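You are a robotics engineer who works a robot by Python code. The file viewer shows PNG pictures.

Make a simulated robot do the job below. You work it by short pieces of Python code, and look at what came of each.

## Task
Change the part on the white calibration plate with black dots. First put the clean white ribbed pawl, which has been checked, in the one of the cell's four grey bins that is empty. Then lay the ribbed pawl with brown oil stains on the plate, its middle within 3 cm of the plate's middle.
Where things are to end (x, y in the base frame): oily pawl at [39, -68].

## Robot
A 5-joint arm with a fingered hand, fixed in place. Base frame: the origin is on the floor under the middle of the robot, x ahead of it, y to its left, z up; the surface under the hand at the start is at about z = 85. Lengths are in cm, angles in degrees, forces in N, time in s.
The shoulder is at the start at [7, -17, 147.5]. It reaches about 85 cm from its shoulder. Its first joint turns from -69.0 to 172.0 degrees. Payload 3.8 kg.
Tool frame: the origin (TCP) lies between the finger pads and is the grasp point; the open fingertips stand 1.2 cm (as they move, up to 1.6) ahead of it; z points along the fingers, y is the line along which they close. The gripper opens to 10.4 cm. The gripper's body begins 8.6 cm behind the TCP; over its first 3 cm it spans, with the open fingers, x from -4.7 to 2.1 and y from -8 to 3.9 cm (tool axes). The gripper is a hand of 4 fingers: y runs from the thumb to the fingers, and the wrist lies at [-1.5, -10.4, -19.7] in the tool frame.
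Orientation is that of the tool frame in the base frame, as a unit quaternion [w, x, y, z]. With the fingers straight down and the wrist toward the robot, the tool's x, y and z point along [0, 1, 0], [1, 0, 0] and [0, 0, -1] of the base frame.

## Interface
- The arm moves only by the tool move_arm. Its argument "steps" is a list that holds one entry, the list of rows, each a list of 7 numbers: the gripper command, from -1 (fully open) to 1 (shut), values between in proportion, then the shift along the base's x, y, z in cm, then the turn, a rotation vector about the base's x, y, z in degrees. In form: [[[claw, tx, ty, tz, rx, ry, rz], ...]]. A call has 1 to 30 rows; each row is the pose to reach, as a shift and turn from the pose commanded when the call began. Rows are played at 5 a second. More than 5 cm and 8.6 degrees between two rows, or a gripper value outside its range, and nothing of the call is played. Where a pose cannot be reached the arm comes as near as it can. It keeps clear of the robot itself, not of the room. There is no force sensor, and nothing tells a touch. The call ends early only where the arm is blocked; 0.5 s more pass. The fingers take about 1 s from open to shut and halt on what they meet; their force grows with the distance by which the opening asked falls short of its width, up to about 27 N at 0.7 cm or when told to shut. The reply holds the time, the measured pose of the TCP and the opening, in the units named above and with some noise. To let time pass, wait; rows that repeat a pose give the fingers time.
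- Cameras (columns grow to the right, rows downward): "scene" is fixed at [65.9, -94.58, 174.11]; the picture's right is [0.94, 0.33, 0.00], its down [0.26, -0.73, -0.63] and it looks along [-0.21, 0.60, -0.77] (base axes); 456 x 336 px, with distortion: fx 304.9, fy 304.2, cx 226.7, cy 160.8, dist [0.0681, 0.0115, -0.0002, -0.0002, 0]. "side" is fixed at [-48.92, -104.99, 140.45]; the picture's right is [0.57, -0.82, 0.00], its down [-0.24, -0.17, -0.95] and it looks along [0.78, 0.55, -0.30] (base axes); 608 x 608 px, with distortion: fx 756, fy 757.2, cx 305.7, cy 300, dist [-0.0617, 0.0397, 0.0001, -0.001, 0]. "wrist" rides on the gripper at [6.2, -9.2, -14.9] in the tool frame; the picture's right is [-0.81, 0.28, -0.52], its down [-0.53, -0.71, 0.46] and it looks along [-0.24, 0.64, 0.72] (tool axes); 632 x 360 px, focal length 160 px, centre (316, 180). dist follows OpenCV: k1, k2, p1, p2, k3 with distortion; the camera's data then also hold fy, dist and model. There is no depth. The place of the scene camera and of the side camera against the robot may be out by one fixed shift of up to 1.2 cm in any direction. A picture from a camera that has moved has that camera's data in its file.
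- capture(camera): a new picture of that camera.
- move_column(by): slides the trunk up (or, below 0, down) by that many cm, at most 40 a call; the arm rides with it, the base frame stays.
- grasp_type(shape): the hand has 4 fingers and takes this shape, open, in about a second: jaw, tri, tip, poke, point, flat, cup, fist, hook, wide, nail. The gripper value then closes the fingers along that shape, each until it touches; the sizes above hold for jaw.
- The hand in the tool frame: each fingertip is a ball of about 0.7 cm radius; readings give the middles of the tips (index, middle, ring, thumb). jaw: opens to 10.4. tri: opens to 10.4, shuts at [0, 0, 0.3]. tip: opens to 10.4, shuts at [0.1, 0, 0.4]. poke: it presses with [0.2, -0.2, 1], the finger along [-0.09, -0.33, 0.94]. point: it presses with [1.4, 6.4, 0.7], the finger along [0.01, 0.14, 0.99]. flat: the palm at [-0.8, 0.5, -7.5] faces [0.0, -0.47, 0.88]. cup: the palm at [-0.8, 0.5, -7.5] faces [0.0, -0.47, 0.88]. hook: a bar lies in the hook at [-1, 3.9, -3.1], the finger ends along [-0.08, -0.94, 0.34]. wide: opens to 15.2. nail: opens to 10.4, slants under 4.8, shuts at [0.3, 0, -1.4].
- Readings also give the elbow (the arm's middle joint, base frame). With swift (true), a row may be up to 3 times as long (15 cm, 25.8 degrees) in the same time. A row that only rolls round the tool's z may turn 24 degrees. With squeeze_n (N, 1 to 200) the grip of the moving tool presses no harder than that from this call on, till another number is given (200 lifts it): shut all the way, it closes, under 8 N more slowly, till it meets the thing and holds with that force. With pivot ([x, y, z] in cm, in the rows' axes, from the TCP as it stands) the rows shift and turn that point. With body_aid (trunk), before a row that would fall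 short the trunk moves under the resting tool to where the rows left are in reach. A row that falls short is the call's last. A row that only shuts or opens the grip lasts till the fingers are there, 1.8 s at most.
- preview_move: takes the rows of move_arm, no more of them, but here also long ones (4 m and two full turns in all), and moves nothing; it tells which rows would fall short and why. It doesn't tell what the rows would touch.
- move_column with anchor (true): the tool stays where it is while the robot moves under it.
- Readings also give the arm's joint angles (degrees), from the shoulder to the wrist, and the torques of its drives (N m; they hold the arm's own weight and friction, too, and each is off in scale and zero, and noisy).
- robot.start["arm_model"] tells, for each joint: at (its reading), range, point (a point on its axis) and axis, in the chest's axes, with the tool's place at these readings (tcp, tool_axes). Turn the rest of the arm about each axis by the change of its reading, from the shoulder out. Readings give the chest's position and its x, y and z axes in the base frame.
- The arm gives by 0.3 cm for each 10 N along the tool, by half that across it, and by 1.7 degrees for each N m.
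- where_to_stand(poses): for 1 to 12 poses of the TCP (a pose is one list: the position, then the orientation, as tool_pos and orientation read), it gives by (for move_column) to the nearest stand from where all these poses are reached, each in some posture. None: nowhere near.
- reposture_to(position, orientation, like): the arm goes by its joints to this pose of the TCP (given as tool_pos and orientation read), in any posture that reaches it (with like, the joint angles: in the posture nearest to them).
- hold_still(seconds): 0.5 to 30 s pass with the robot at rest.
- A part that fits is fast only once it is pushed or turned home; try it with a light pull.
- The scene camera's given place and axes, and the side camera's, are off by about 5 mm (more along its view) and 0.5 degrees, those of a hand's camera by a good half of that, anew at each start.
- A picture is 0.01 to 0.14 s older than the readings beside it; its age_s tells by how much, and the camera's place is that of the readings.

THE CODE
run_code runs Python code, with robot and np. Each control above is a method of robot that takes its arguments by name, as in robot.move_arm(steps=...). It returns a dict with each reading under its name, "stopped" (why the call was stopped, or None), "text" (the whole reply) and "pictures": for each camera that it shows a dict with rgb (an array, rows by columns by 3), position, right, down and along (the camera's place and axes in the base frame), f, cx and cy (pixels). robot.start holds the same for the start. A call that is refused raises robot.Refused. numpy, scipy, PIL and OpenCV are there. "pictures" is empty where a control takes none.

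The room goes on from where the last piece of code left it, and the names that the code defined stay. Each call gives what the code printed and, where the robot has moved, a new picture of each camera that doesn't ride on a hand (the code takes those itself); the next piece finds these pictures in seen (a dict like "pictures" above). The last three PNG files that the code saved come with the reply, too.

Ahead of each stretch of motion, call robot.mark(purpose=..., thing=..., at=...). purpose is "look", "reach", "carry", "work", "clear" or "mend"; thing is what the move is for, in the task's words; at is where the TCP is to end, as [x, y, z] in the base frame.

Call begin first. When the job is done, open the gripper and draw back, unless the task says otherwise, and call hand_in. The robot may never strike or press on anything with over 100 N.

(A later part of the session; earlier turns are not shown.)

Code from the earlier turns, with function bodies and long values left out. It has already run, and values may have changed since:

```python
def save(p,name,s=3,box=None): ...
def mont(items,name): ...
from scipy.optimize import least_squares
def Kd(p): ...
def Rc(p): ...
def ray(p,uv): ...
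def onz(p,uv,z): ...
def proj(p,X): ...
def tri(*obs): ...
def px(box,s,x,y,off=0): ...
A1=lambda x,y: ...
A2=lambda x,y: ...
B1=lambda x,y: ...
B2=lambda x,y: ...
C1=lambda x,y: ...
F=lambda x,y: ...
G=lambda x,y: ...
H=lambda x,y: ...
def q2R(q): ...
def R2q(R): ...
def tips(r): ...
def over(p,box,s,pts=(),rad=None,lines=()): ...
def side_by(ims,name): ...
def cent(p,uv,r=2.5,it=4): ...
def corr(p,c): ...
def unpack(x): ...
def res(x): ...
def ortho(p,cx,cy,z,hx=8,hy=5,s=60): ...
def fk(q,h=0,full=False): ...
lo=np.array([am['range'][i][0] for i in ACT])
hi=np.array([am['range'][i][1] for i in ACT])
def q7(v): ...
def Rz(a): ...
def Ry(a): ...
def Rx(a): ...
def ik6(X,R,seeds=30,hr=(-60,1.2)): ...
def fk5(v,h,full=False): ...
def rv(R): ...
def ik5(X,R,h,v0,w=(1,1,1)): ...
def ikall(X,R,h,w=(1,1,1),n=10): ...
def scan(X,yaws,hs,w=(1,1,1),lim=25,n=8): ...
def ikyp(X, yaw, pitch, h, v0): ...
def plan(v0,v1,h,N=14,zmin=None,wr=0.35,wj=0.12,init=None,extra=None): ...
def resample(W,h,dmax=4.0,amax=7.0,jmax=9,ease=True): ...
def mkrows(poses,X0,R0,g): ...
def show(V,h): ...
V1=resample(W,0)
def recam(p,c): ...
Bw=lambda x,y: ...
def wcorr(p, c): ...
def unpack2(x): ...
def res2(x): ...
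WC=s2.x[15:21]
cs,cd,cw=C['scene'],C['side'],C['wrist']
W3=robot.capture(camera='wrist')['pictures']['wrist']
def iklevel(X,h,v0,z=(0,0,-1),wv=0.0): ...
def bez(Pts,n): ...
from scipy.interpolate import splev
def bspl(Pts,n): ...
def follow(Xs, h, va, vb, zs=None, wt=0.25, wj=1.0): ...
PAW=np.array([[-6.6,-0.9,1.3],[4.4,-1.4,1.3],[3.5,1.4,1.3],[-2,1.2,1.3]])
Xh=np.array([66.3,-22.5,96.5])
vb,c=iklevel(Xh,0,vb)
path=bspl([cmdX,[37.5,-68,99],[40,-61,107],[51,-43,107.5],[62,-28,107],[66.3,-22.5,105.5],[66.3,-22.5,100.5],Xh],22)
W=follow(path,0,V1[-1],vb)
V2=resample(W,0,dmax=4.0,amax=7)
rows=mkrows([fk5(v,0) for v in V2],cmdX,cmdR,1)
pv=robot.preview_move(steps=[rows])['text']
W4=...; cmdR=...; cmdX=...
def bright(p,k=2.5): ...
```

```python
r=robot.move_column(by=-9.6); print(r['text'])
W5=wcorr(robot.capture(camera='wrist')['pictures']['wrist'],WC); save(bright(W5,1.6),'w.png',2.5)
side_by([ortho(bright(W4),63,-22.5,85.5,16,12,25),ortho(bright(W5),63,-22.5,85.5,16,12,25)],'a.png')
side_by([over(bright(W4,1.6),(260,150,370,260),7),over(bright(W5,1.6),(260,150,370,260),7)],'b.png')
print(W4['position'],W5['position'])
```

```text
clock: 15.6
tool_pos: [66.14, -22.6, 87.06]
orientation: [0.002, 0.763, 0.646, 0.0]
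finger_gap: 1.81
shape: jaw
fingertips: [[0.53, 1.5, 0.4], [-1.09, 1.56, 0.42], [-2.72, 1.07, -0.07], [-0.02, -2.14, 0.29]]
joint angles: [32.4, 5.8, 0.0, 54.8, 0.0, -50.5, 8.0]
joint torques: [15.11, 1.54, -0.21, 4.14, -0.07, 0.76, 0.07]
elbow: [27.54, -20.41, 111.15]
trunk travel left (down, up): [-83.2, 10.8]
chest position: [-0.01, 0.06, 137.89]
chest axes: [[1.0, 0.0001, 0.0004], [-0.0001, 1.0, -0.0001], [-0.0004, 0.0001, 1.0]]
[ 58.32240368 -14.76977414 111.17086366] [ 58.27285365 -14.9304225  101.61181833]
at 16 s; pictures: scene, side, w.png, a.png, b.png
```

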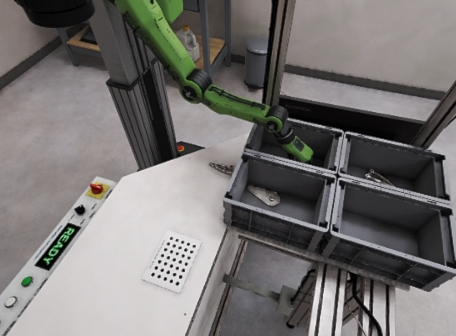

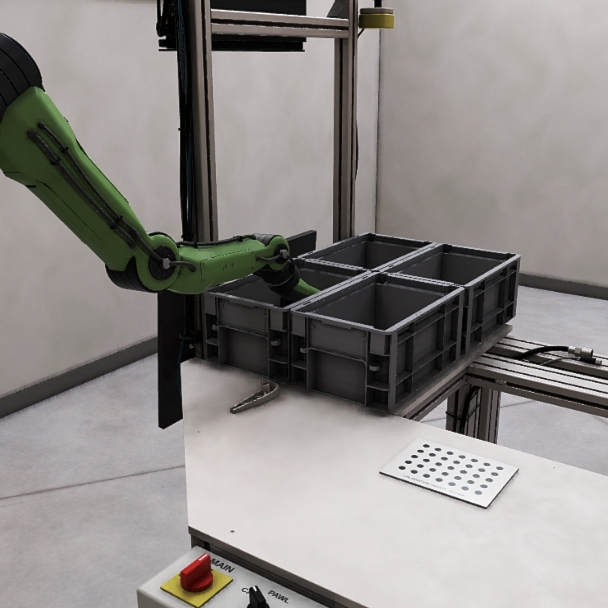

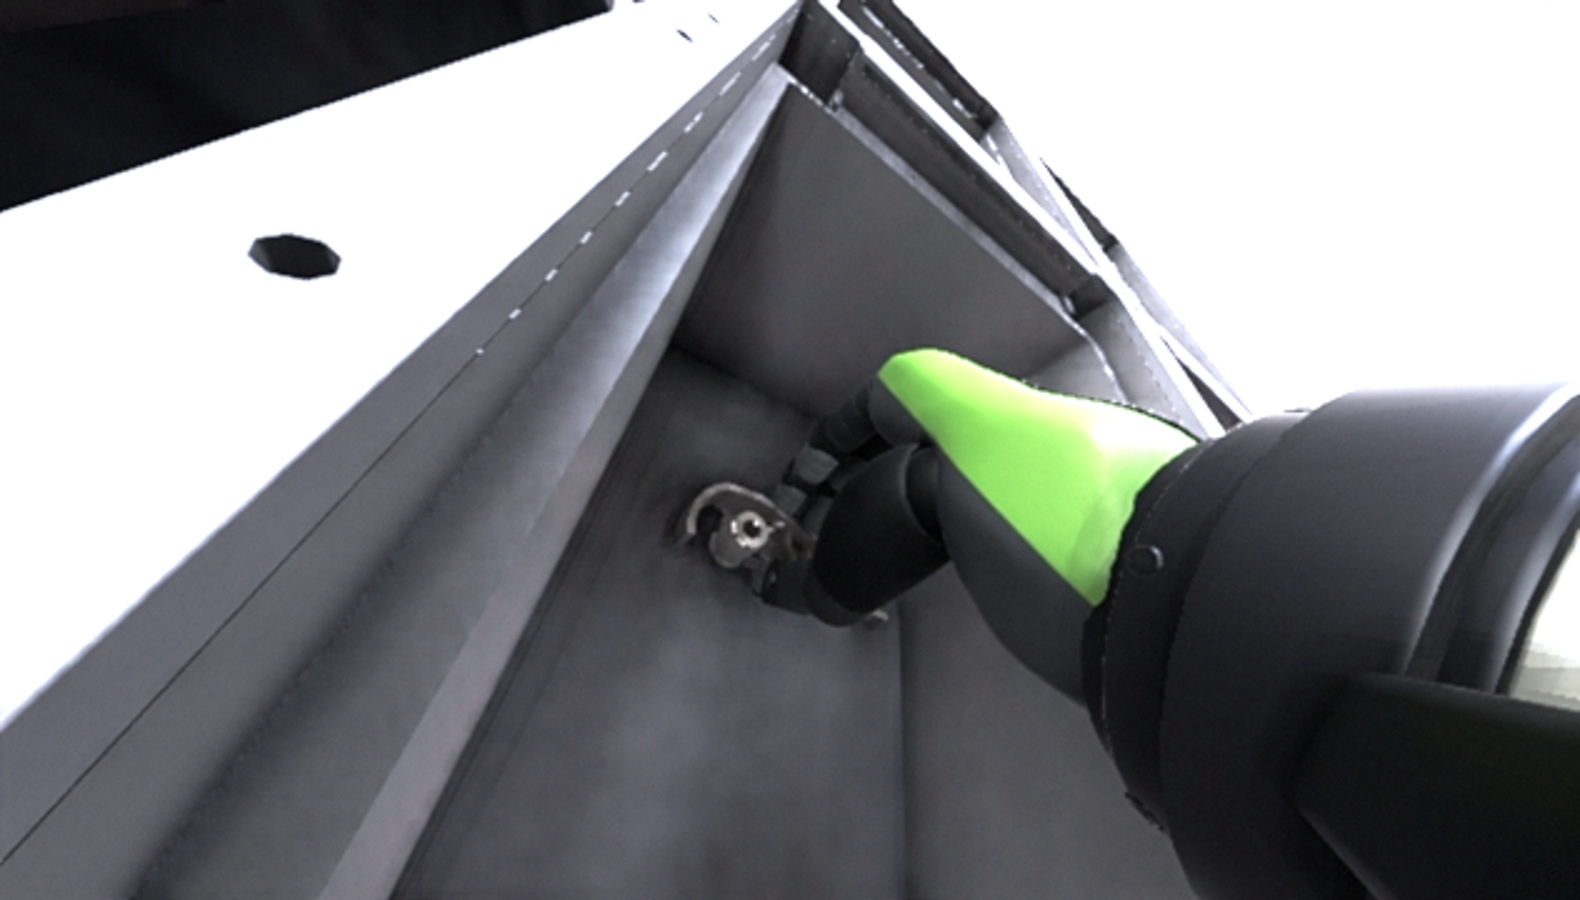

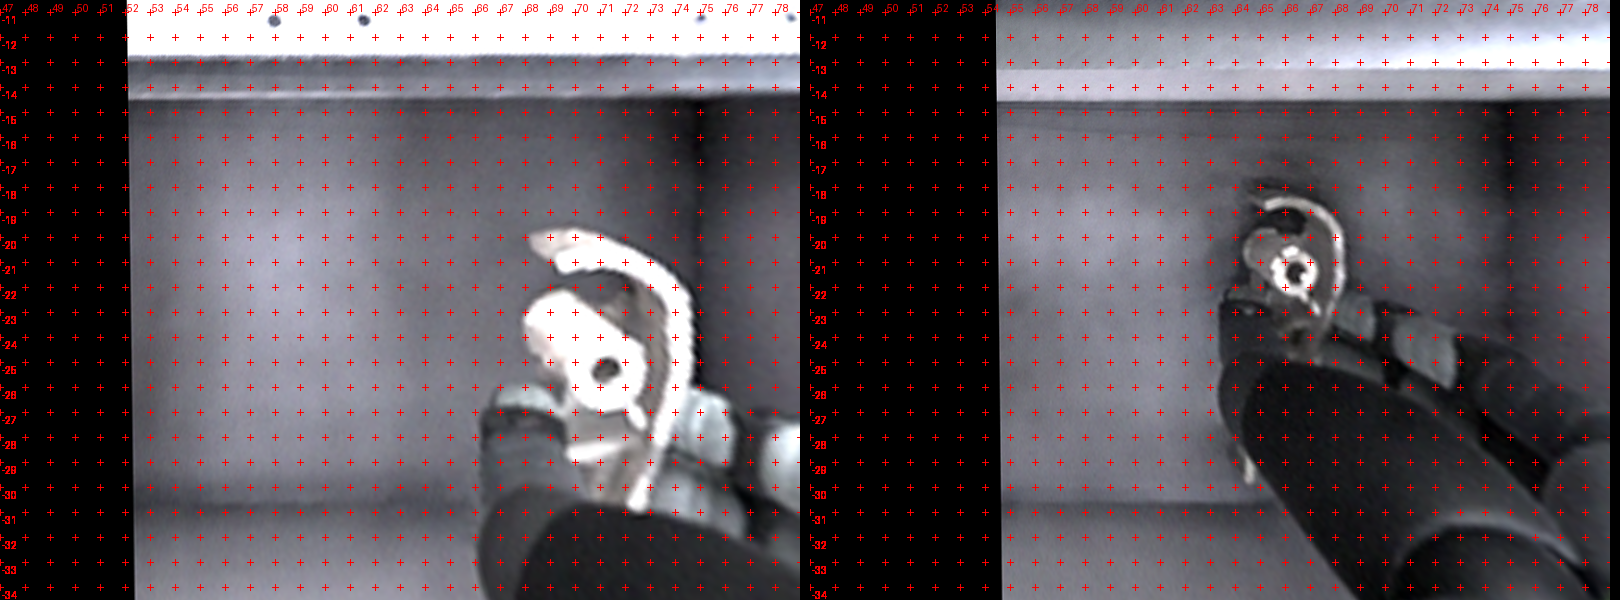

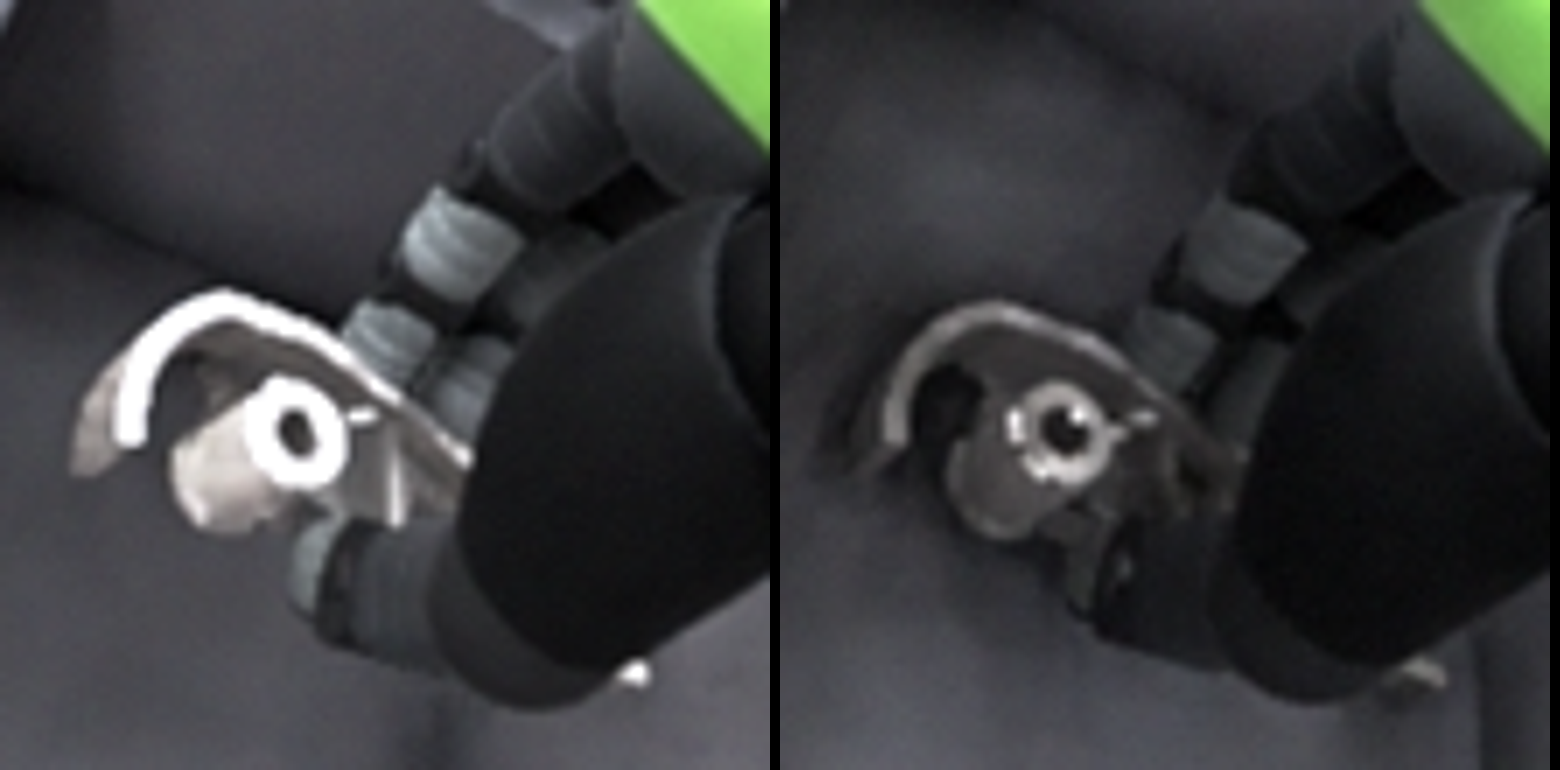

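```python
h=-9.6; vb=V2[-1]; cmdX,cmdR=fk5(vb,h)
Xo=np.array([41.3,-31.4,86.4])
def ikfull(X,yaw,pitch,roll,v0):
    def f(v):
        x,r=fk5(v,v[5]); y=r[:,1]
        return np.r_[(x-X)*10,(np.degrees(np.arctan2(y[1],y[0]))-yaw+180)%360-180,np.degrees(np.arcsin(r[2,0]))-pitch,np.degrees(np.arcsin(r[2,1]))-roll]
    s=least_squares(f,v0,bounds=(np.r_[lo,-60],np.r_[hi,1.2])); return s.x,s.cost
for yw in (84,87,90):
    for pt in (0,-3):
        for rl in (0,-2): 
            v,c=ikfull(Xo,yw,pt,rl,np.array([-51,130,99,43,54,-30.])); print(yw,pt,rl,v.round(1),round(c,3))
vo6,c=ikfull(Xo,87,-2,-1,np.array([-51,130,99,43,54,-30.])); vo=vo6[:5]; ho=vo6[5]; print(vo6)
# straight up out of the bin
up=[vb]
for z in np.arange(89,104,2.0): up.append(iklevel(np.array([cmdX[0],cmdX[1],z]),h,up[-1])[0])
show(up,h)
def zmin(X): return 106.5
W=plan(iklevel(np.array([65.3,-23.3,106]),h,up[-1])[0],vo,h,N=16,zmin=zmin); show(W,h)
```

```text
84 0 0 [-50.5 127.5 101.   38.   56.9 -29.4] 0.0
84 0 -2 [-51.7 128.9 101.5  35.6  57.2 -28.7] 0.0
84 -3 0 [-50.5 125.7 102.7  34.3  54.  -28.7] 0.0
84 -3 -2 [-51.6 127.1 103.3  32.   54.3 -28. ] 0.0
87 0 0 [-50.8 128.6 100.1  40.2  55.1 -29.7] 0.0
87 0 -2 [-52.1 129.9 100.7  37.7  55.2 -28.9] 0.0
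87 -3 0 [-50.7 126.8 101.8  36.6  52.2 -28.9] 0.0
87 -3 -2 [-51.9 128.2 102.4  34.1  52.3 -28.2] 0.0
90 0 0 [-51.2 129.7  99.2  42.3  53.2 -30. ] 0.0
90 0 -2 [-52.5 131.   99.8  39.7  53.3 -29. ] 0.0
90 -3 0 [-51.1 127.9 100.9  38.8  50.3 -29.2] 0.0
90 -3 -2 [-52.2 129.2 101.5  36.2  50.4 -28.4] 0.0
[-51.3693267  128.08227244 101.54223776  36.53960604  53.21160444
 -28.79100248]
[ 33.   6.  54. -50.   8.] tcp [ 66.3 -22.5  86.9] z [-0.  0. -1.] elb [ 28. -20. 111.] wr [ 56. -22. 107.]
[ 32.   6.  59. -55.   8.] tcp [ 66.3 -22.5  89. ] z [ 0. -0. -1.] elb [ 27. -20. 111.] wr [ 56. -22. 109.]
[ 32.   6.  64. -59.   9.] tcp [ 66.3 -22.5  91. ] z [ 0. -0. -1.] elb [ 27. -21. 111.] wr [ 56. -22. 111.]
[ 32.   6.  68. -63.   9.] tcp [ 66.3 -22.5  93. ] z [-0.  0. -1.] elb [ 27. -21. 111.] wr [ 56. -22. 113.]
[ 32.   6.  71. -67.   9.] tcp [ 66.3 -22.5  95. ] z [-0. -0. -1.] elb [ 28. -21. 111.] wr [ 56. -22. 115.]
[ 33.   6.  74. -70.   9.] tcp [ 66.3 -22.5  97. ] z [ 0. -0. -1.] elb [ 28. -21. 111.] wr [ 56. -22. 117.]
[ 34.   7.  77. -74.   9.] tcp [ 66.3 -22.5  99. ] z [-0.  0. -1.] elb [ 28. -21. 112.] wr [ 56. -22. 119.]
[ 35.   7.  79. -77.   9.] tcp [ 66.3 -22.5 101. ] z [-0.  0. -1.] elb [ 29. -21. 112.] wr [ 56. -22. 121.]
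[ 36.   7.  81. -81.   9.] tcp [ 66.3 -22.5 103. ] z [-0.  0. -1.] elb [ 29. -21. 112.] wr [ 56. -22. 123.]
[ 37.   8.  86. -87.  11.] tcp [ 65.3 -23.3 106. ] z [-0.  0. -1.] elb [ 29. -22. 113.] wr [ 55. -22. 126.]
[ 29.  10.  97. -83.  10.] tcp [ 63.3 -24.4 106.4] z [ 0.12 -0.05 -0.99] elb [ 26. -23. 110.] wr [ 50. -23. 125.]
[ 22.  12. 106. -77.  10.] tcp [ 61.2 -25.4 106.6] z [ 0.23 -0.11 -0.97] elb [ 22. -24. 108.] wr [ 46. -23. 123.]
[ 14.  15. 113. -71.  10.] tcp [ 59.  -26.4 106.7] z [ 0.34 -0.15 -0.93] elb [ 18. -26. 107.] wr [ 42. -24. 121.]
[  7.  19. 118. -63.  12.] tcp [ 56.8 -27.4 106.7] z [ 0.43 -0.19 -0.88] elb [ 14. -28. 106.] wr [ 39. -25. 120.]
[ -1.  24. 122. -54.  15.] tcp [ 54.6 -28.3 106.8] z [ 0.51 -0.2  -0.83] elb [ 10. -31. 107.] wr [ 35. -26. 118.]
[ -8.  31. 124. -45.  19.] tcp [ 52.6 -29.1 106.8] z [ 0.58 -0.2  -0.79] elb [  6. -35. 109.] wr [ 33. -28. 117.]
[-14.  40. 125. -36.  24.] tcp [ 50.7 -29.7 106.9] z [ 0.62 -0.17 -0.76] elb [  4. -39. 112.] wr [ 30. -30. 116.]
[-20.  50. 124. -27.  30.] tcp [ 49.2 -30.2 106.9] z [ 0.64 -0.13 -0.76] elb [  2. -43. 116.] wr [ 29. -33. 116.]
[-25.  61. 123. -19.  35.] tcp [ 47.9 -30.5 106.9] z [ 0.63 -0.07 -0.77] elb [  3. -47. 122.] wr [ 29. -35. 117.]
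[-29.  72. 121. -10.  41.] tcp [ 46.9 -30.7 106.9] z [ 0.6  -0.01 -0.8 ] elb [  5. -49. 127.] wr [ 29. -38. 118.]
[-33.  83. 119.  -2.  45.] tcp [ 46.  -30.8 106.8] z [ 0.53  0.03 -0.85] elb [  7. -51. 133.] wr [ 30. -40. 120.]
[-36.  93. 116.   6.  49.] tcp [ 45.1 -30.9 106.8] z [ 0.45  0.06 -0.89] elb [ 10. -51. 138.] wr [ 32. -41. 122.]
[-39. 103. 112.  14.  51.] tcp [ 44.2 -31.  106.8] z [ 0.36  0.07 -0.93] elb [ 14. -50. 142.] wr [ 34. -42. 123.]
[-43. 112. 109.  22.  53.] tcp [ 43.3 -31.1 106.7] z [ 0.25  0.06 -0.97] elb [ 18. -49. 145.] wr [ 36. -43. 125.]
[-47. 120. 105.  30.  53.] tcp [ 42.3 -31.2 106.4] z [ 0.15  0.03 -0.99] elb [ 21. -46. 148.] wr [ 39. -42. 125.]
[-51. 128. 102.  37.  53.] tcp [ 41.3 -31.4 105.6] z [ 0.03 -0.02 -1.  ] elb [ 25. -44. 149.] wr [ 42. -42. 126.]
at 16 s; pictures: none, as the robot has not moved
```

```python
CAM=np.array([6.2,-9.2,-14.85])
vA=iklevel(np.array([66.1,-22.7,102.5]),h,up[-1])[0]
def ex(a):
    X,R,p=a; c=X+R@CAM; lim=-14.9-np.clip((58.0-c[0])*0.9,0,6)
    return [3*max(0,c[1]-lim),0.05*57*np.linalg.norm(R[:2,2])]
def zmin(X): return 106.0 if X[0]<63 else 106.0-(X[0]-63)*0.7
W=plan(vA,vo,h,N=16,zmin=zmin,extra=ex,wr=0.4)
Wall=np.vstack([up[0],up[2],up[4],up[6],W])
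from scipy.ndimage import gaussian_filter1d
Ws=Wall.copy(); Ws[3:7]=(0.25*Wall[2:6]+0.5*Wall[3:7]+0.25*Wall[4:8])
V3=resample(Ws,h,dmax=4.5,amax=7.6,jmax=10)
print(len(V3))
for v in V3:
    X,R,p=fk5(v,h,True); tp=X+np.array([[0.6,3.3,0.4],[-2.8,3.4,0],[0.1,-3.45,0.3]])@R.T
    print(v.round(0),X.round(1),R[:,2].round(2),'cam',(X+R@CAM).round(1),'tipz',tp[:,2].min().round(1),'elb',p[2].round(0))
rows=[[0,0,0,0,0,0,0]]+mkrows([fk5(v,h) for v in V3],cmdX,cmdR,0)
print(robot.preview_move(steps=[rows])['text'])
```

```text
23
[ 32.   6.  59. -55.   8.] [ 66.3 -22.5  88.9] [-0.  0. -1.] cam [ 58.3 -14.8 103.8] tipz 88.5 elb [ 27. -20. 111.]
[ 32.   6.  68. -64.   9.] [ 66.3 -22.5  93.3] [ 0. -0. -1.] cam [ 58.3 -14.8 108.2] tipz 92.9 elb [ 27. -21. 111.]
[ 33.   7.  75. -72.   9.] [ 66.4 -22.5  97.8] [-0.  0. -1.] cam [ 58.5 -14.7 112.7] tipz 97.4 elb [ 28. -21. 111.]
[ 34.   8.  82. -78.  10.] [ 66.  -23.5 102.1] [ 0.03 -0.02 -1.  ] cam [ 57.9 -15.3 116.5] tipz 101.6 elb [ 28. -22. 112.]
[ 29.  12.  91. -76.  10.] [ 64.9 -26.7 104.3] [ 0.13 -0.08 -0.99] cam [ 55.4 -17.5 117.3] tipz 103.5 elb [ 26. -24. 110.]
[ 23.  16.  98. -71.  11.] [ 63.3 -29.5 105.4] [ 0.24 -0.15 -0.96] cam [ 52.5 -19.4 116.5] tipz 104.2 elb [ 23. -26. 109.]
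[ 16.  20. 106. -65.  13.] [ 61.  -31.6 106.1] [ 0.34 -0.22 -0.91] cam [ 48.9 -21.  115.3] tipz 104.5 elb [ 19. -29. 108.]
[  7.  26. 112. -56.  17.] [ 58.1 -33.  106.3] [ 0.44 -0.26 -0.86] cam [ 44.6 -22.5 113.4] tipz 104.3 elb [ 14. -32. 108.]
[ -3.  34. 117. -47.  22.] [ 55.1 -33.8 106.3] [ 0.53 -0.26 -0.81] cam [ 40.2 -24.2 111.9] tipz 104.2 elb [  9. -36. 110.]
[-11.  44. 119. -37.  28.] [ 52.5 -34.2 106.3] [ 0.58 -0.23 -0.78] cam [ 36.4 -26.2 111. ] tipz 104.1 elb [  5. -40. 113.]
[-18.  53. 120. -28.  34.] [ 50.5 -34.3 106.2] [ 0.6  -0.18 -0.78] cam [ 33.6 -28.3 110.8] tipz 104.1 elb [  4. -44. 118.]
[-23.  62. 119. -21.  39.] [ 49.1 -34.2 106.2] [ 0.59 -0.13 -0.79] cam [ 31.7 -30.1 111.2] tipz 104.2 elb [  4. -47. 122.]
[-27.  71. 119. -15.  43.] [ 48.  -34.1 106.1] [ 0.57 -0.09 -0.82] cam [ 30.5 -31.9 111.9] tipz 104.2 elb [  5. -49. 127.]
[-31.  79. 117.  -9.  47.] [ 47.1 -33.8 106.1] [ 0.53 -0.05 -0.85] cam [ 29.9 -33.4 112.8] tipz 104.4 elb [  6. -50. 131.]
[-34.  86. 116.  -2.  50.] [ 46.4 -33.5 106. ] [ 0.48 -0.01 -0.88] cam [ 29.6 -34.8 113.8] tipz 104.5 elb [  8. -51. 135.]
[-36.  93. 114.   4.  52.] [ 45.7 -33.2 106. ] [ 0.42  0.01 -0.91] cam [ 29.7 -36.1 114.9] tipz 104.7 elb [ 11. -51. 138.]
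[-39. 100. 112.  10.  53.] [ 45.  -32.8 106. ] [ 0.36  0.02 -0.93] cam [ 30.  -37.2 116. ] tipz 104.9 elb [ 13. -50. 141.]
[-41. 106. 110.  15.  54.] [ 44.3 -32.5 106. ] [ 0.3   0.03 -0.95] cam [ 30.5 -38.1 117.1] tipz 105.1 elb [ 15. -50. 143.]
[-44. 112. 108.  21.  55.] [ 43.5 -32.2 106. ] [ 0.23  0.03 -0.97] cam [ 31.2 -38.9 118.1] tipz 105.3 elb [ 18. -48. 145.]
[-46. 118. 106.  27.  55.] [ 42.8 -31.9 106. ] [ 0.17  0.02 -0.99] cam [ 32.1 -39.5 119.1] tipz 105.4 elb [ 20. -47. 147.]
[-49. 123. 104.  32.  54.] [ 42.  -31.6 105.8] [ 0.1  0.  -1. ] cam [ 33.1 -39.8 119.9] tipz 105.5 elb [ 23. -45. 148.]
[-50. 127. 102.  35.  53.] [ 41.5 -31.5 105.7] [ 0.05 -0.01 -1.  ] cam [ 33.8 -40.  120.2] tipz 105.2 elb [ 24. -44. 149.]
[-51. 128. 102.  37.  53.] [ 41.3 -31.4 105.6] [ 0.03 -0.02 -1.  ] cam [ 34.1 -40.  120.4] tipz 105.1 elb [ 25. -44. 149.]
every row is in reach
fingertips at the last pose, as now bent (base frame): [[40.8, -29.8, 105.1], [42.4, -29.8, 105.1], [44.0, -30.3, 105.7], [41.1, -33.5, 105.3]]
at 16 s; pictures: scene, side
```

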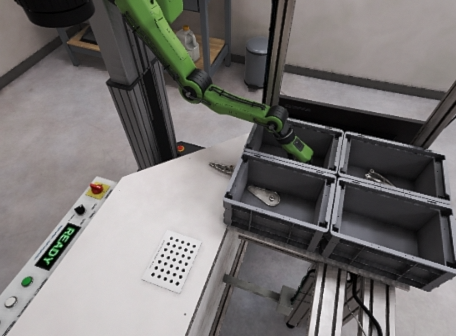

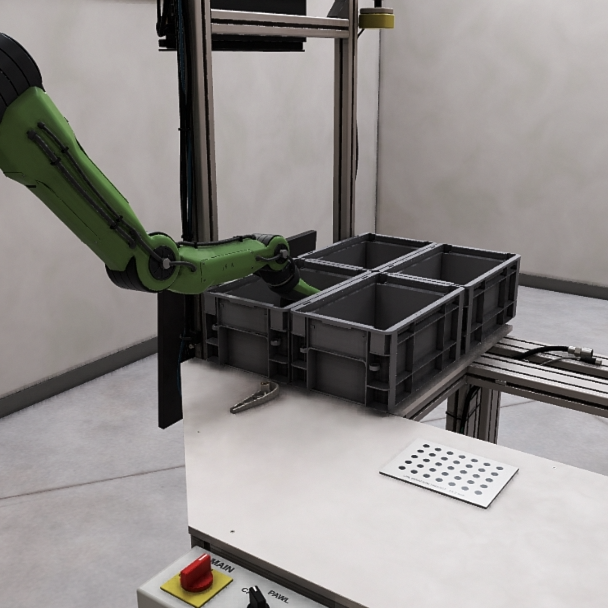

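```python
Vu=[vb]
for z in (88.6,92.4,96.6,100.4,102.5): Vu.append(iklevel(np.array([cmdX[0],cmdX[1],z]),h,Vu[-1])[0])
rows=[[0,0,0,0,0,0,0]]+mkrows([fk5(v,h) for v in Vu[1:]],cmdX,cmdR,0)
robot.mark(purpose='clear',thing='clean white ribbed pawl',at=[66.3,-22.5,102.5])
r=robot.move_arm(steps=[rows]); print(r['text']); vcur=Vu[-1]; cmdX,cmdR=fk5(vcur,h); print(cmdX,vcur)
W6=wcorr(robot.capture(camera='wrist')['pictures']['wrist'],WC); save(bright(W6,1.4),'w.png',2.5)
```

```text
clock: 18.3
tool_pos: [66.14, -22.52, 102.54]
orientation: [0.0, 0.774, 0.634, -0.001]
finger_gap: 5.21
shape: jaw
fingertips: [[0.52, 3.23, 0.35], [-1.09, 3.28, 0.38], [-2.81, 3.34, -0.03], [0.0, -3.38, 0.34]]
joint angles: [35.4, 6.9, 0.0, 81.1, 0.0, -80.1, 9.1]
joint torques: [17.37, 1.99, -0.01, 4.41, -0.04, 0.86, 0.04]
elbow: [29.11, -20.96, 112.24]
joints allow a turn about the tool's z of: [0.0, 0.0]
trunk travel left (down, up): [-83.2, 10.8]
chest position: [0.06, -0.0, 137.94]
chest axes: [[1.0, 0.0, -0.0001], [0.0, 1.0, 0.0001], [0.0001, -0.0001, 1.0]]
[ 66.3 -22.5 102.5] [ 35.64140847   6.80593003  80.53903747 -79.73916174   9.22503662]
at 18 s; pictures: scene, side, w.png
```

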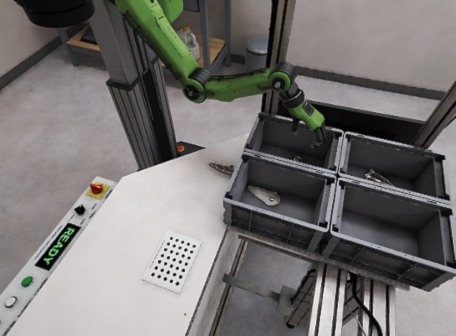

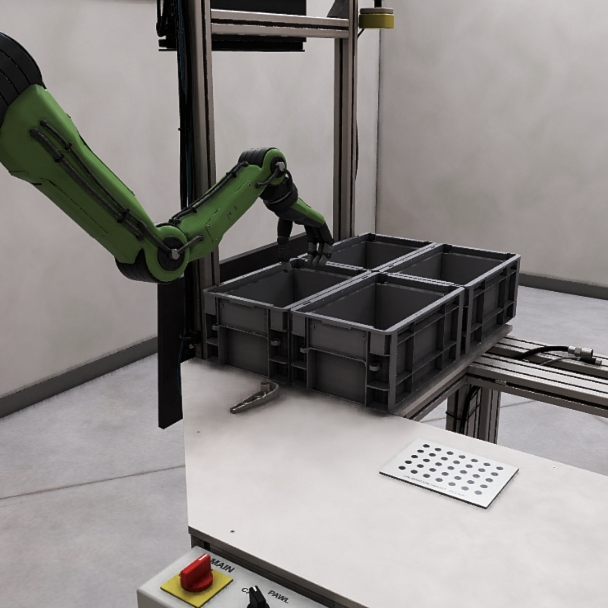

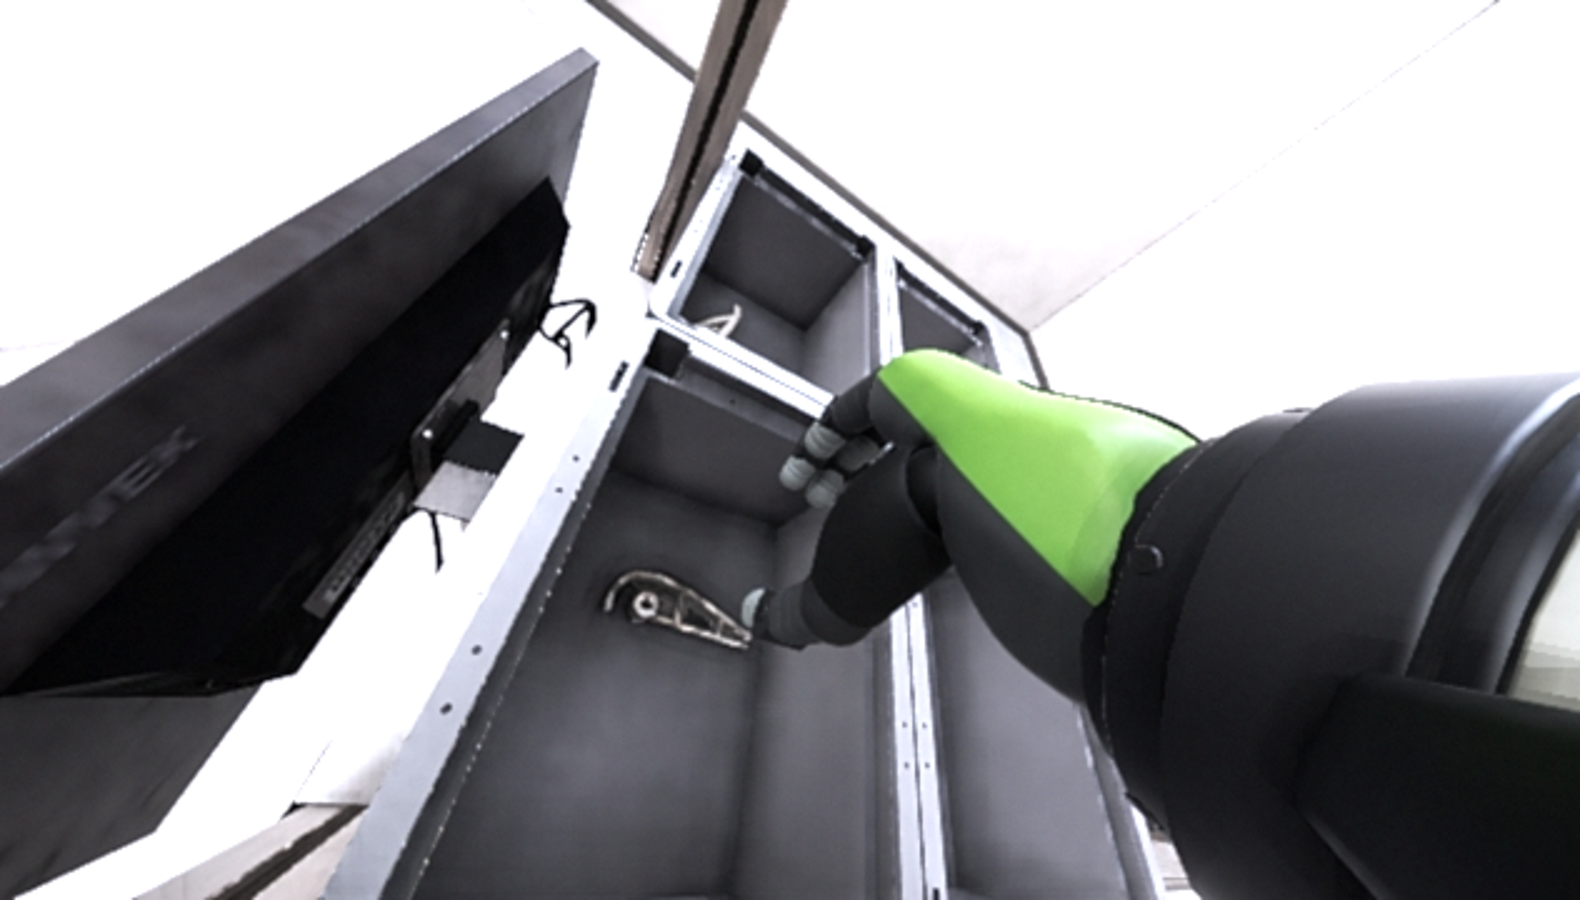

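```python
def zmin(X): return 106.0 if X[0]<64 else 106.0-(X[0]-64)*0.8
W=plan(vcur,vo,h,N=16,zmin=zmin,extra=ex,wr=0.4)
V3=resample(W,h,dmax=4.5,amax=7.6,jmax=10)
ok=True
for v in V3:
    X,R,p=fk5(v,h,True); tp=X+np.array([[0.6,3.3,0.4],[-2.8,3.4,0],[0.1,-3.45,0.3]])@R.T; c=X+R@CAM
    print(v.round(0),X.round(1),'cam',c.round(1),'tipz',tp[:,2].min().round(1))
    if tp[:,2].min()<102.2 or (c[0]<55 and c[1]>-17): ok=False
rows=mkrows([fk5(v,h) for v in V3],cmdX,cmdR,0)
pv=robot.preview_move(steps=[rows])['text']; print(pv,ok)
if ok and pv.startswith('every row'):
    robot.mark(purpose='reach',thing='ribbed pawl with brown oil stains',at=[41.3,-31.4,86.4])
    r=robot.move_arm(steps=[rows]); print(r['text']); vcur=V3[-1]; cmdX,cmdR=fk5(vcur,h); print(cmdX,vcur)
    W7=wcorr(robot.capture(camera='wrist')['pictures']['wrist'],WC); save(W7,'w.png',2.5)
    side_by([ortho(W7,42,-31,86.2,8,5,50),ortho(cw,42,-31,86.2,8,5,50)],'a.png'); print(tips(r).round(2))
```

```text
[ 34.   8.  84. -79.   9.] [ 66.2 -24.1 103.7] cam [ 57.6 -15.7 117.8] tipz 103.1
[ 29.  12.  92. -75.   9.] [ 65.1 -27.3 105.2] cam [ 55.2 -17.9 117.7] tipz 104.3
[ 23.  17. 100. -70.  11.] [ 63.2 -30.  106. ] cam [ 52.  -19.8 116.7] tipz 104.7
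[ 14.  21. 107. -63.  13.] [ 60.6 -31.7 106.2] cam [ 48.1 -21.1 114.9] tipz 104.5
[  5.  27. 113. -54.  17.] [ 57.6 -32.8 106.2] cam [ 43.8 -22.5 113. ] tipz 104.3
[ -4.  35. 117. -44.  22.] [ 54.7 -33.5 106.2] cam [ 39.6 -24.2 111.5] tipz 104.1
[-12.  44. 119. -35.  28.] [ 52.2 -33.9 106.2] cam [ 35.9 -26.3 110.7] tipz 104.0
[-18.  53. 120. -27.  33.] [ 50.4 -34.  106.2] cam [ 33.3 -28.3 110.6] tipz 104.0
[-23.  62. 119. -20.  38.] [ 49.  -33.9 106.2] cam [ 31.5 -30.2 111. ] tipz 104.1
[-27.  71. 118. -14.  42.] [ 47.9 -33.7 106.1] cam [ 30.4 -31.9 111.7] tipz 104.2
[-31.  79. 117.  -8.  46.] [ 47.  -33.5 106.1] cam [ 29.7 -33.5 112.6] tipz 104.4
[-34.  86. 116.  -2.  49.] [ 46.3 -33.2 106. ] cam [ 29.5 -34.9 113.7] tipz 104.5
[-36.  93. 114.   4.  51.] [ 45.6 -33.  106. ] cam [ 29.5 -36.2 114.7] tipz 104.7
[-39. 100. 112.  10.  53.] [ 44.9 -32.7 106. ] cam [ 29.9 -37.3 115.9] tipz 104.9
[-41. 106. 110.  16.  54.] [ 44.2 -32.4 106. ] cam [ 30.4 -38.2 117. ] tipz 105.1
[-44. 112. 108.  21.  54.] [ 43.5 -32.1 106. ] cam [ 31.1 -38.9 118.1] tipz 105.3
[-46. 118. 106.  27.  54.] [ 42.7 -31.9 106. ] cam [ 32.  -39.5 119. ] tipz 105.4
[-49. 123. 104.  32.  54.] [ 42.  -31.6 105.8] cam [ 33.  -39.8 119.8] tipz 105.4
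[-50. 126. 102.  35.  53.] [ 41.5 -31.5 105.7] cam [ 33.8 -40.  120.2] tipz 105.2
[-51. 128. 102.  37.  53.] [ 41.3 -31.4 105.6] cam [ 34.1 -40.  120.4] tipz 105.1
every row is in reach
fingertips at the last pose, as now bent (base frame): [[40.9, -28.0, 105.0], [42.5, -28.1, 105.1], [44.2, -28.1, 105.6], [41.1, -34.8, 105.3]] True
clock: 22.5
tool_pos: [41.21, -31.41, 105.49]
orientation: [0.017, 0.025, 0.999, -0.011]
finger_gap: 5.21
shape: jaw
fingertips: [[0.52, 3.23, 0.35], [-1.09, 3.28, 0.38], [-2.81, 3.34, -0.03], [0.0, -3.38, 0.34]]
joint angles: [-51.5, 128.1, 0.0, 101.7, 0.0, 36.3, 53.1]
joint torques: [11.96, 6.94, -0.1, -1.44, 0.01, 0.62, 0.07]
elbow: [25.17, -43.94, 148.82]
joints allow a turn about the tool's z of: [0.0, 0.0]
trunk travel left (down, up): [-83.2, 10.8]
chest position: [-0.0, -0.06, 138.16]
chest axes: [[1.0, 0.0, 0.0], [0.0, 1.0, 0.0003], [0.0, -0.0003, 1.0]]
[ 41.3        -31.4        105.59100248] [-51.3693267  128.08227244 101.54223776  36.53960604  53.21160444]
[[ 40.87 -28.17 105.05]
 [ 42.48 -28.2  105.08]
 [ 44.18 -28.21 105.55]
 [ 41.05 -34.79 105.22]]
at 23 s; pictures: scene, side, w.png, a.png
```

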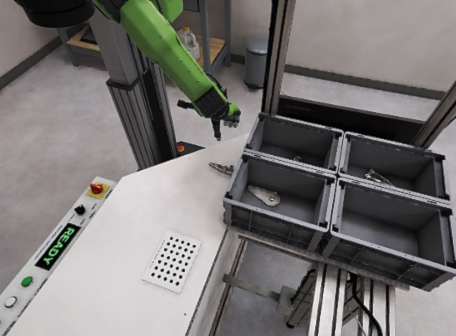

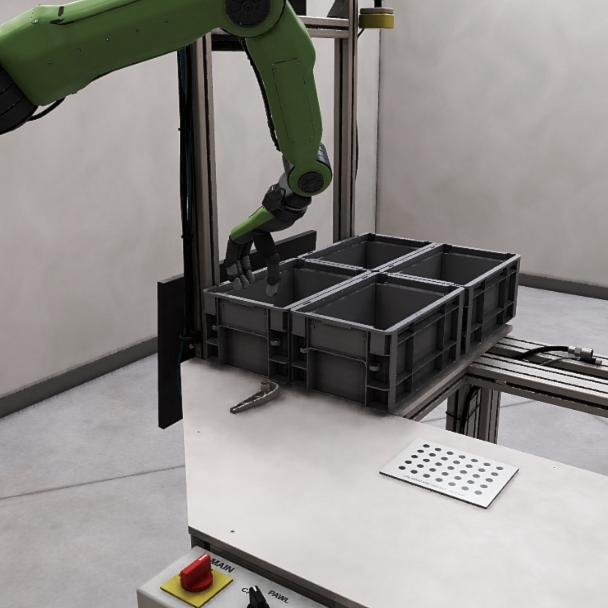

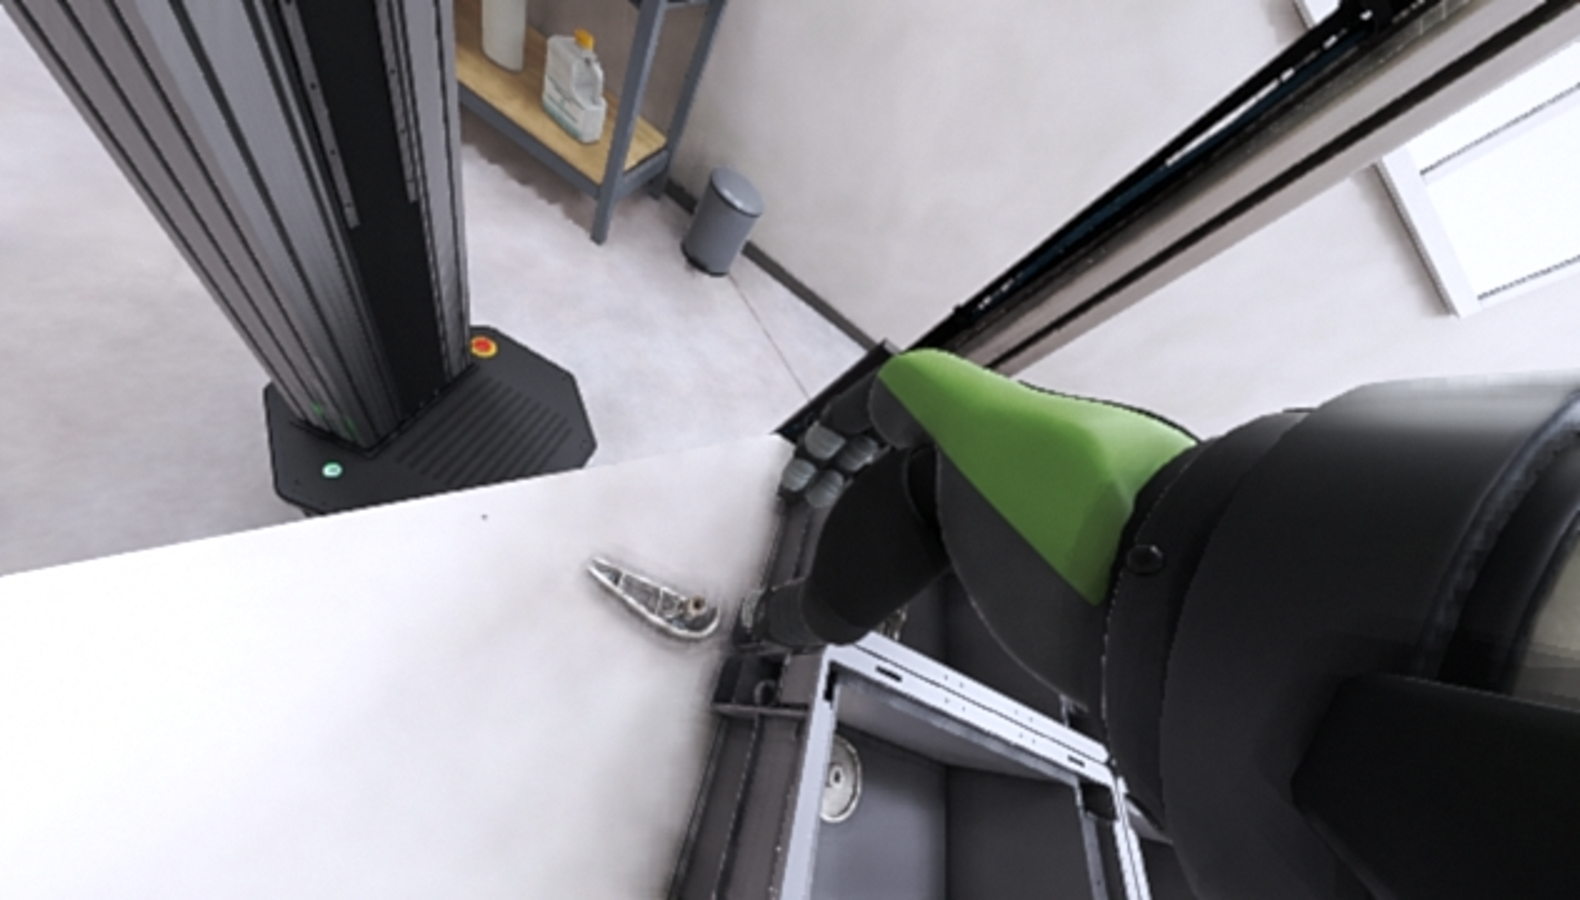

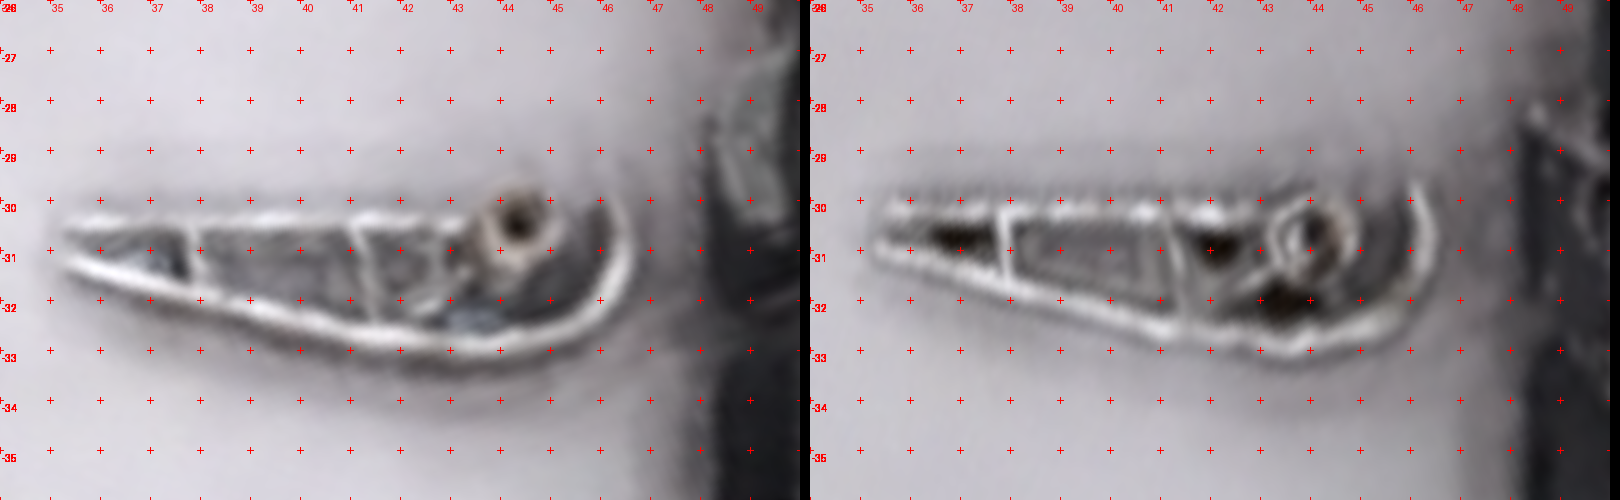

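```python
ub=proj(W7,[44.32,-30.45,86.2])[0]
print(tri((W7,ub),(cw,C1(423,215)),(cd,A1(447,185)),(cs,B1(441,230))), tri((W7,H(484,517)),(cd,F(397,863)),(cs,G(569,474))))
r=robot.move_column(by=-19.15); h-=19.15; print(r['text']); print(tips(r).round(2)); cmdX,cmdR=fk5(vcur,h)
if not r['stopped']:
    r=robot.move_arm(steps=[[[1,0,0,0,0,0,0]]],squeeze_n=10); print(r['text']); print(tips(r).round(2))
W8=wcorr(robot.capture(camera='wrist')['pictures']['wrist'],WC); sd8=robot.capture(camera='side')['pictures']['side']
side_by([over(W8,(250,150,370,270),7),over(recam(sd8,cd),(215,345,300,430),9)],'a.png')
```

```text
(array([ 43.97, -30.64,  87.3 ]), [0.11, 0.11, 0.01, 0.09]) (array([ 27.22, -30.66,  85.29]), [0.11, 0.05, 0.11])
clock: 25.2
tool_pos: [41.29, -31.32, 86.32]
orientation: [0.017, 0.027, 0.999, -0.01]
finger_gap: 5.21
shape: jaw
fingertips: [[0.52, 3.23, 0.35], [-1.09, 3.28, 0.38], [-2.81, 3.34, -0.03], [0.0, -3.38, 0.34]]
joint angles: [-51.4, 128.1, 0.0, 101.8, 0.0, 36.1, 53.2]
joint torques: [12.09, 7.43, -0.16, -1.1, -0.06, 0.41, 0.04]
elbow: [25.35, -43.73, 129.53]
trunk travel left (down, up): [-64.0, 30.0]
chest position: [0.05, -0.04, 118.9]
chest axes: [[1.0, 0.0, 0.0001], [0.0, 1.0, 0.0001], [-0.0001, -0.0001, 1.0]]
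[[ 40.96 -28.07  85.89]
 [ 42.57 -28.11  85.92]
 [ 44.27 -28.14  86.38]
 [ 41.12 -34.7   86.04]]
clock: 26.9
tool_pos: [41.27, -31.33, 86.27]
orientation: [0.017, 0.027, 0.999, -0.01]
finger_gap: 2.23
shape: jaw
fingertips: [[0.66, 1.9, 0.43], [-1.1, 1.44, 0.39], [-2.77, 1.59, 0.02], [0.02, -2.21, 0.25]]
joint angles: [-51.5, 128.1, 0.0, 101.8, 0.0, 36.1, 53.2]
joint torques: [12.47, 7.31, -0.18, -1.34, -0.05, 0.53, 0.02]
elbow: [25.35, -43.73, 129.53]
joints allow a turn about the tool's z of: [0.0, 0.0]
trunk travel left (down, up): [-64.0, 30.0]
chest position: [0.06, -0.06, 118.89]
chest axes: [[1.0, 0.0, 0.0], [0.0, 1.0, 0.0003], [0.0, -0.0003, 1.0]]
[[ 40.73 -29.41  85.78]
 [ 42.46 -29.96  85.89]
 [ 44.12 -29.89  86.32]
 [ 41.14 -33.54  86.06]]
at 27 s; pictures: scene, side, a.png
```

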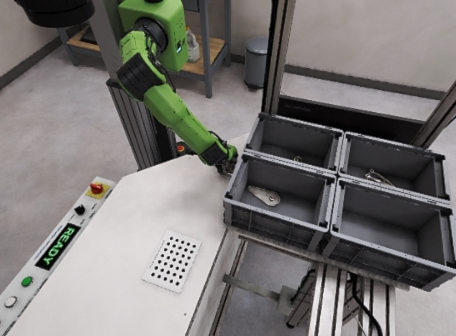

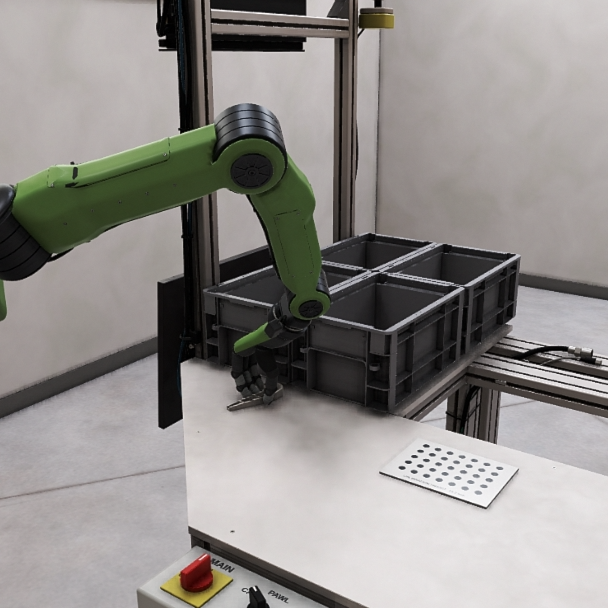

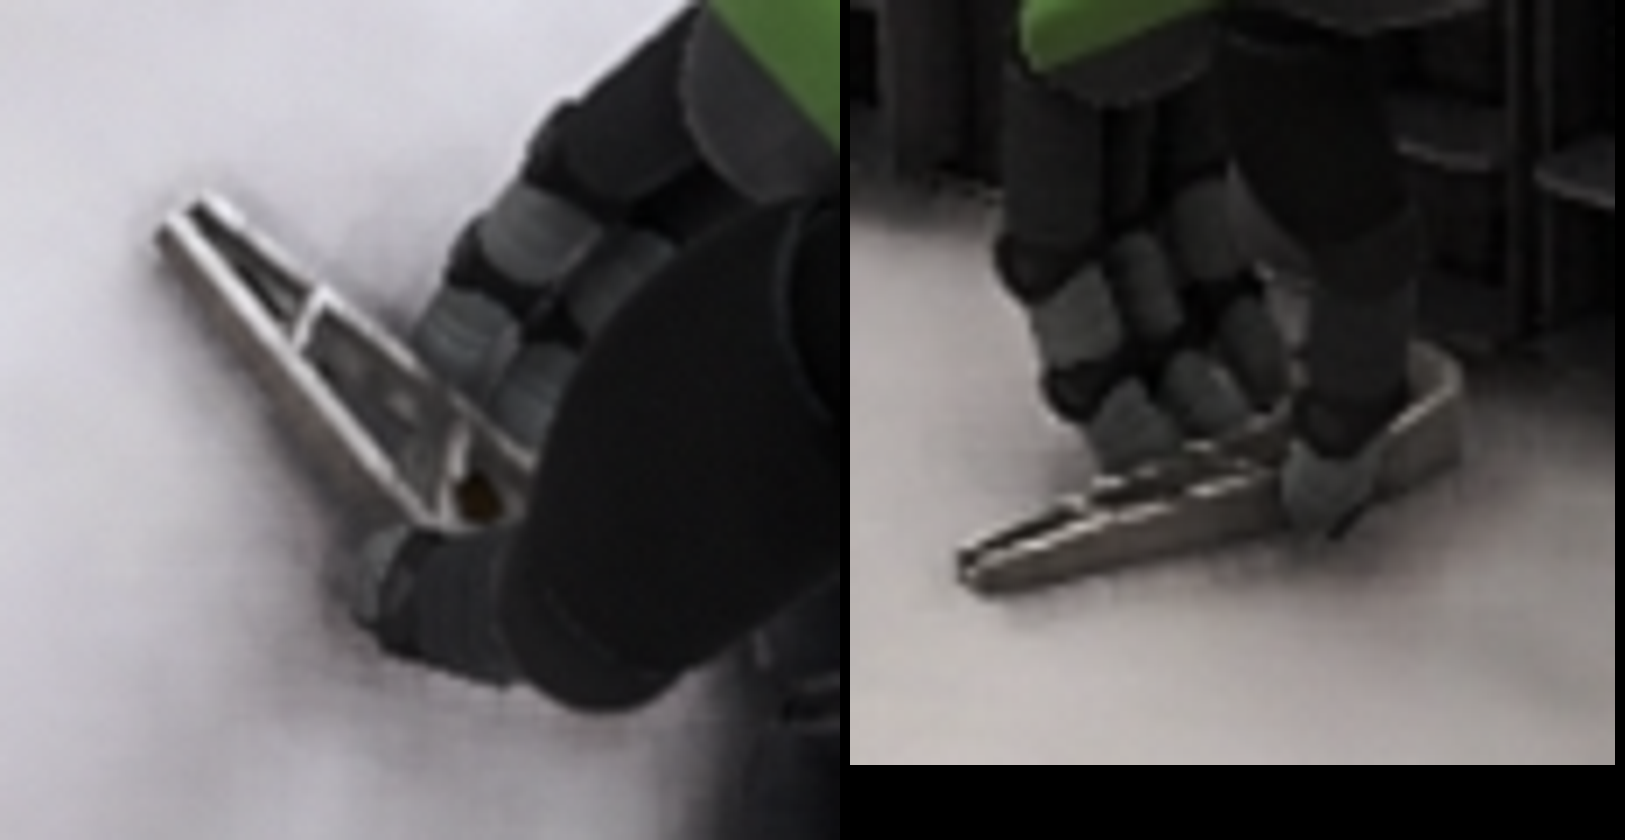

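```python
go=r; Rg=q2R(r['orientation']); Xg=np.array(r['tool_pos'])
robot.mark(purpose='carry',thing='ribbed pawl with brown oil stains',at=[39,-68,86.7])
r=robot.move_column(by=5.5); h+=5.5; print(r['text']); cmdX,cmdR=fk5(vcur,h)
W9=wcorr(robot.capture(camera='wrist')['pictures']['wrist'],WC); sd9=recam(robot.capture(camera='side')['pictures']['side'],cd)
side_by([over(W9,(250,150,370,270),7),over(sd9,(215,320,300,405),9)],'a.png')
side_by([ortho(W8,42,-31,86.1,8,5,50),ortho(recam(sd8,cd),42,-31,86.3,8,5,50)],'b.png')
```

```text
clock: 28.2
tool_pos: [41.25, -31.42, 91.67]
orientation: [0.015, 0.027, 0.999, -0.009]
finger_gap: 0.13
shape: jaw
fingertips: [[0.59, 0.71, 0.37], [-1.12, 0.57, 0.38], [-2.78, 0.72, 0.02], [-0.06, -0.93, 0.34]]
joint angles: [-51.4, 128.1, 0.0, 101.7, 0.0, 36.3, 53.3]
joint torques: [13.05, 7.85, -0.3, -1.44, -0.01, 0.69, 0.08]
elbow: [24.93, -43.67, 134.94]
trunk travel left (down, up): [-69.5, 24.5]
chest position: [0.03, -0.01, 124.21]
chest axes: [[1.0, 0.0, -0.0002], [0.0, 1.0, 0.0004], [0.0002, -0.0004, 1.0]]
at 28 s; pictures: scene, side, a.png, b.png
```

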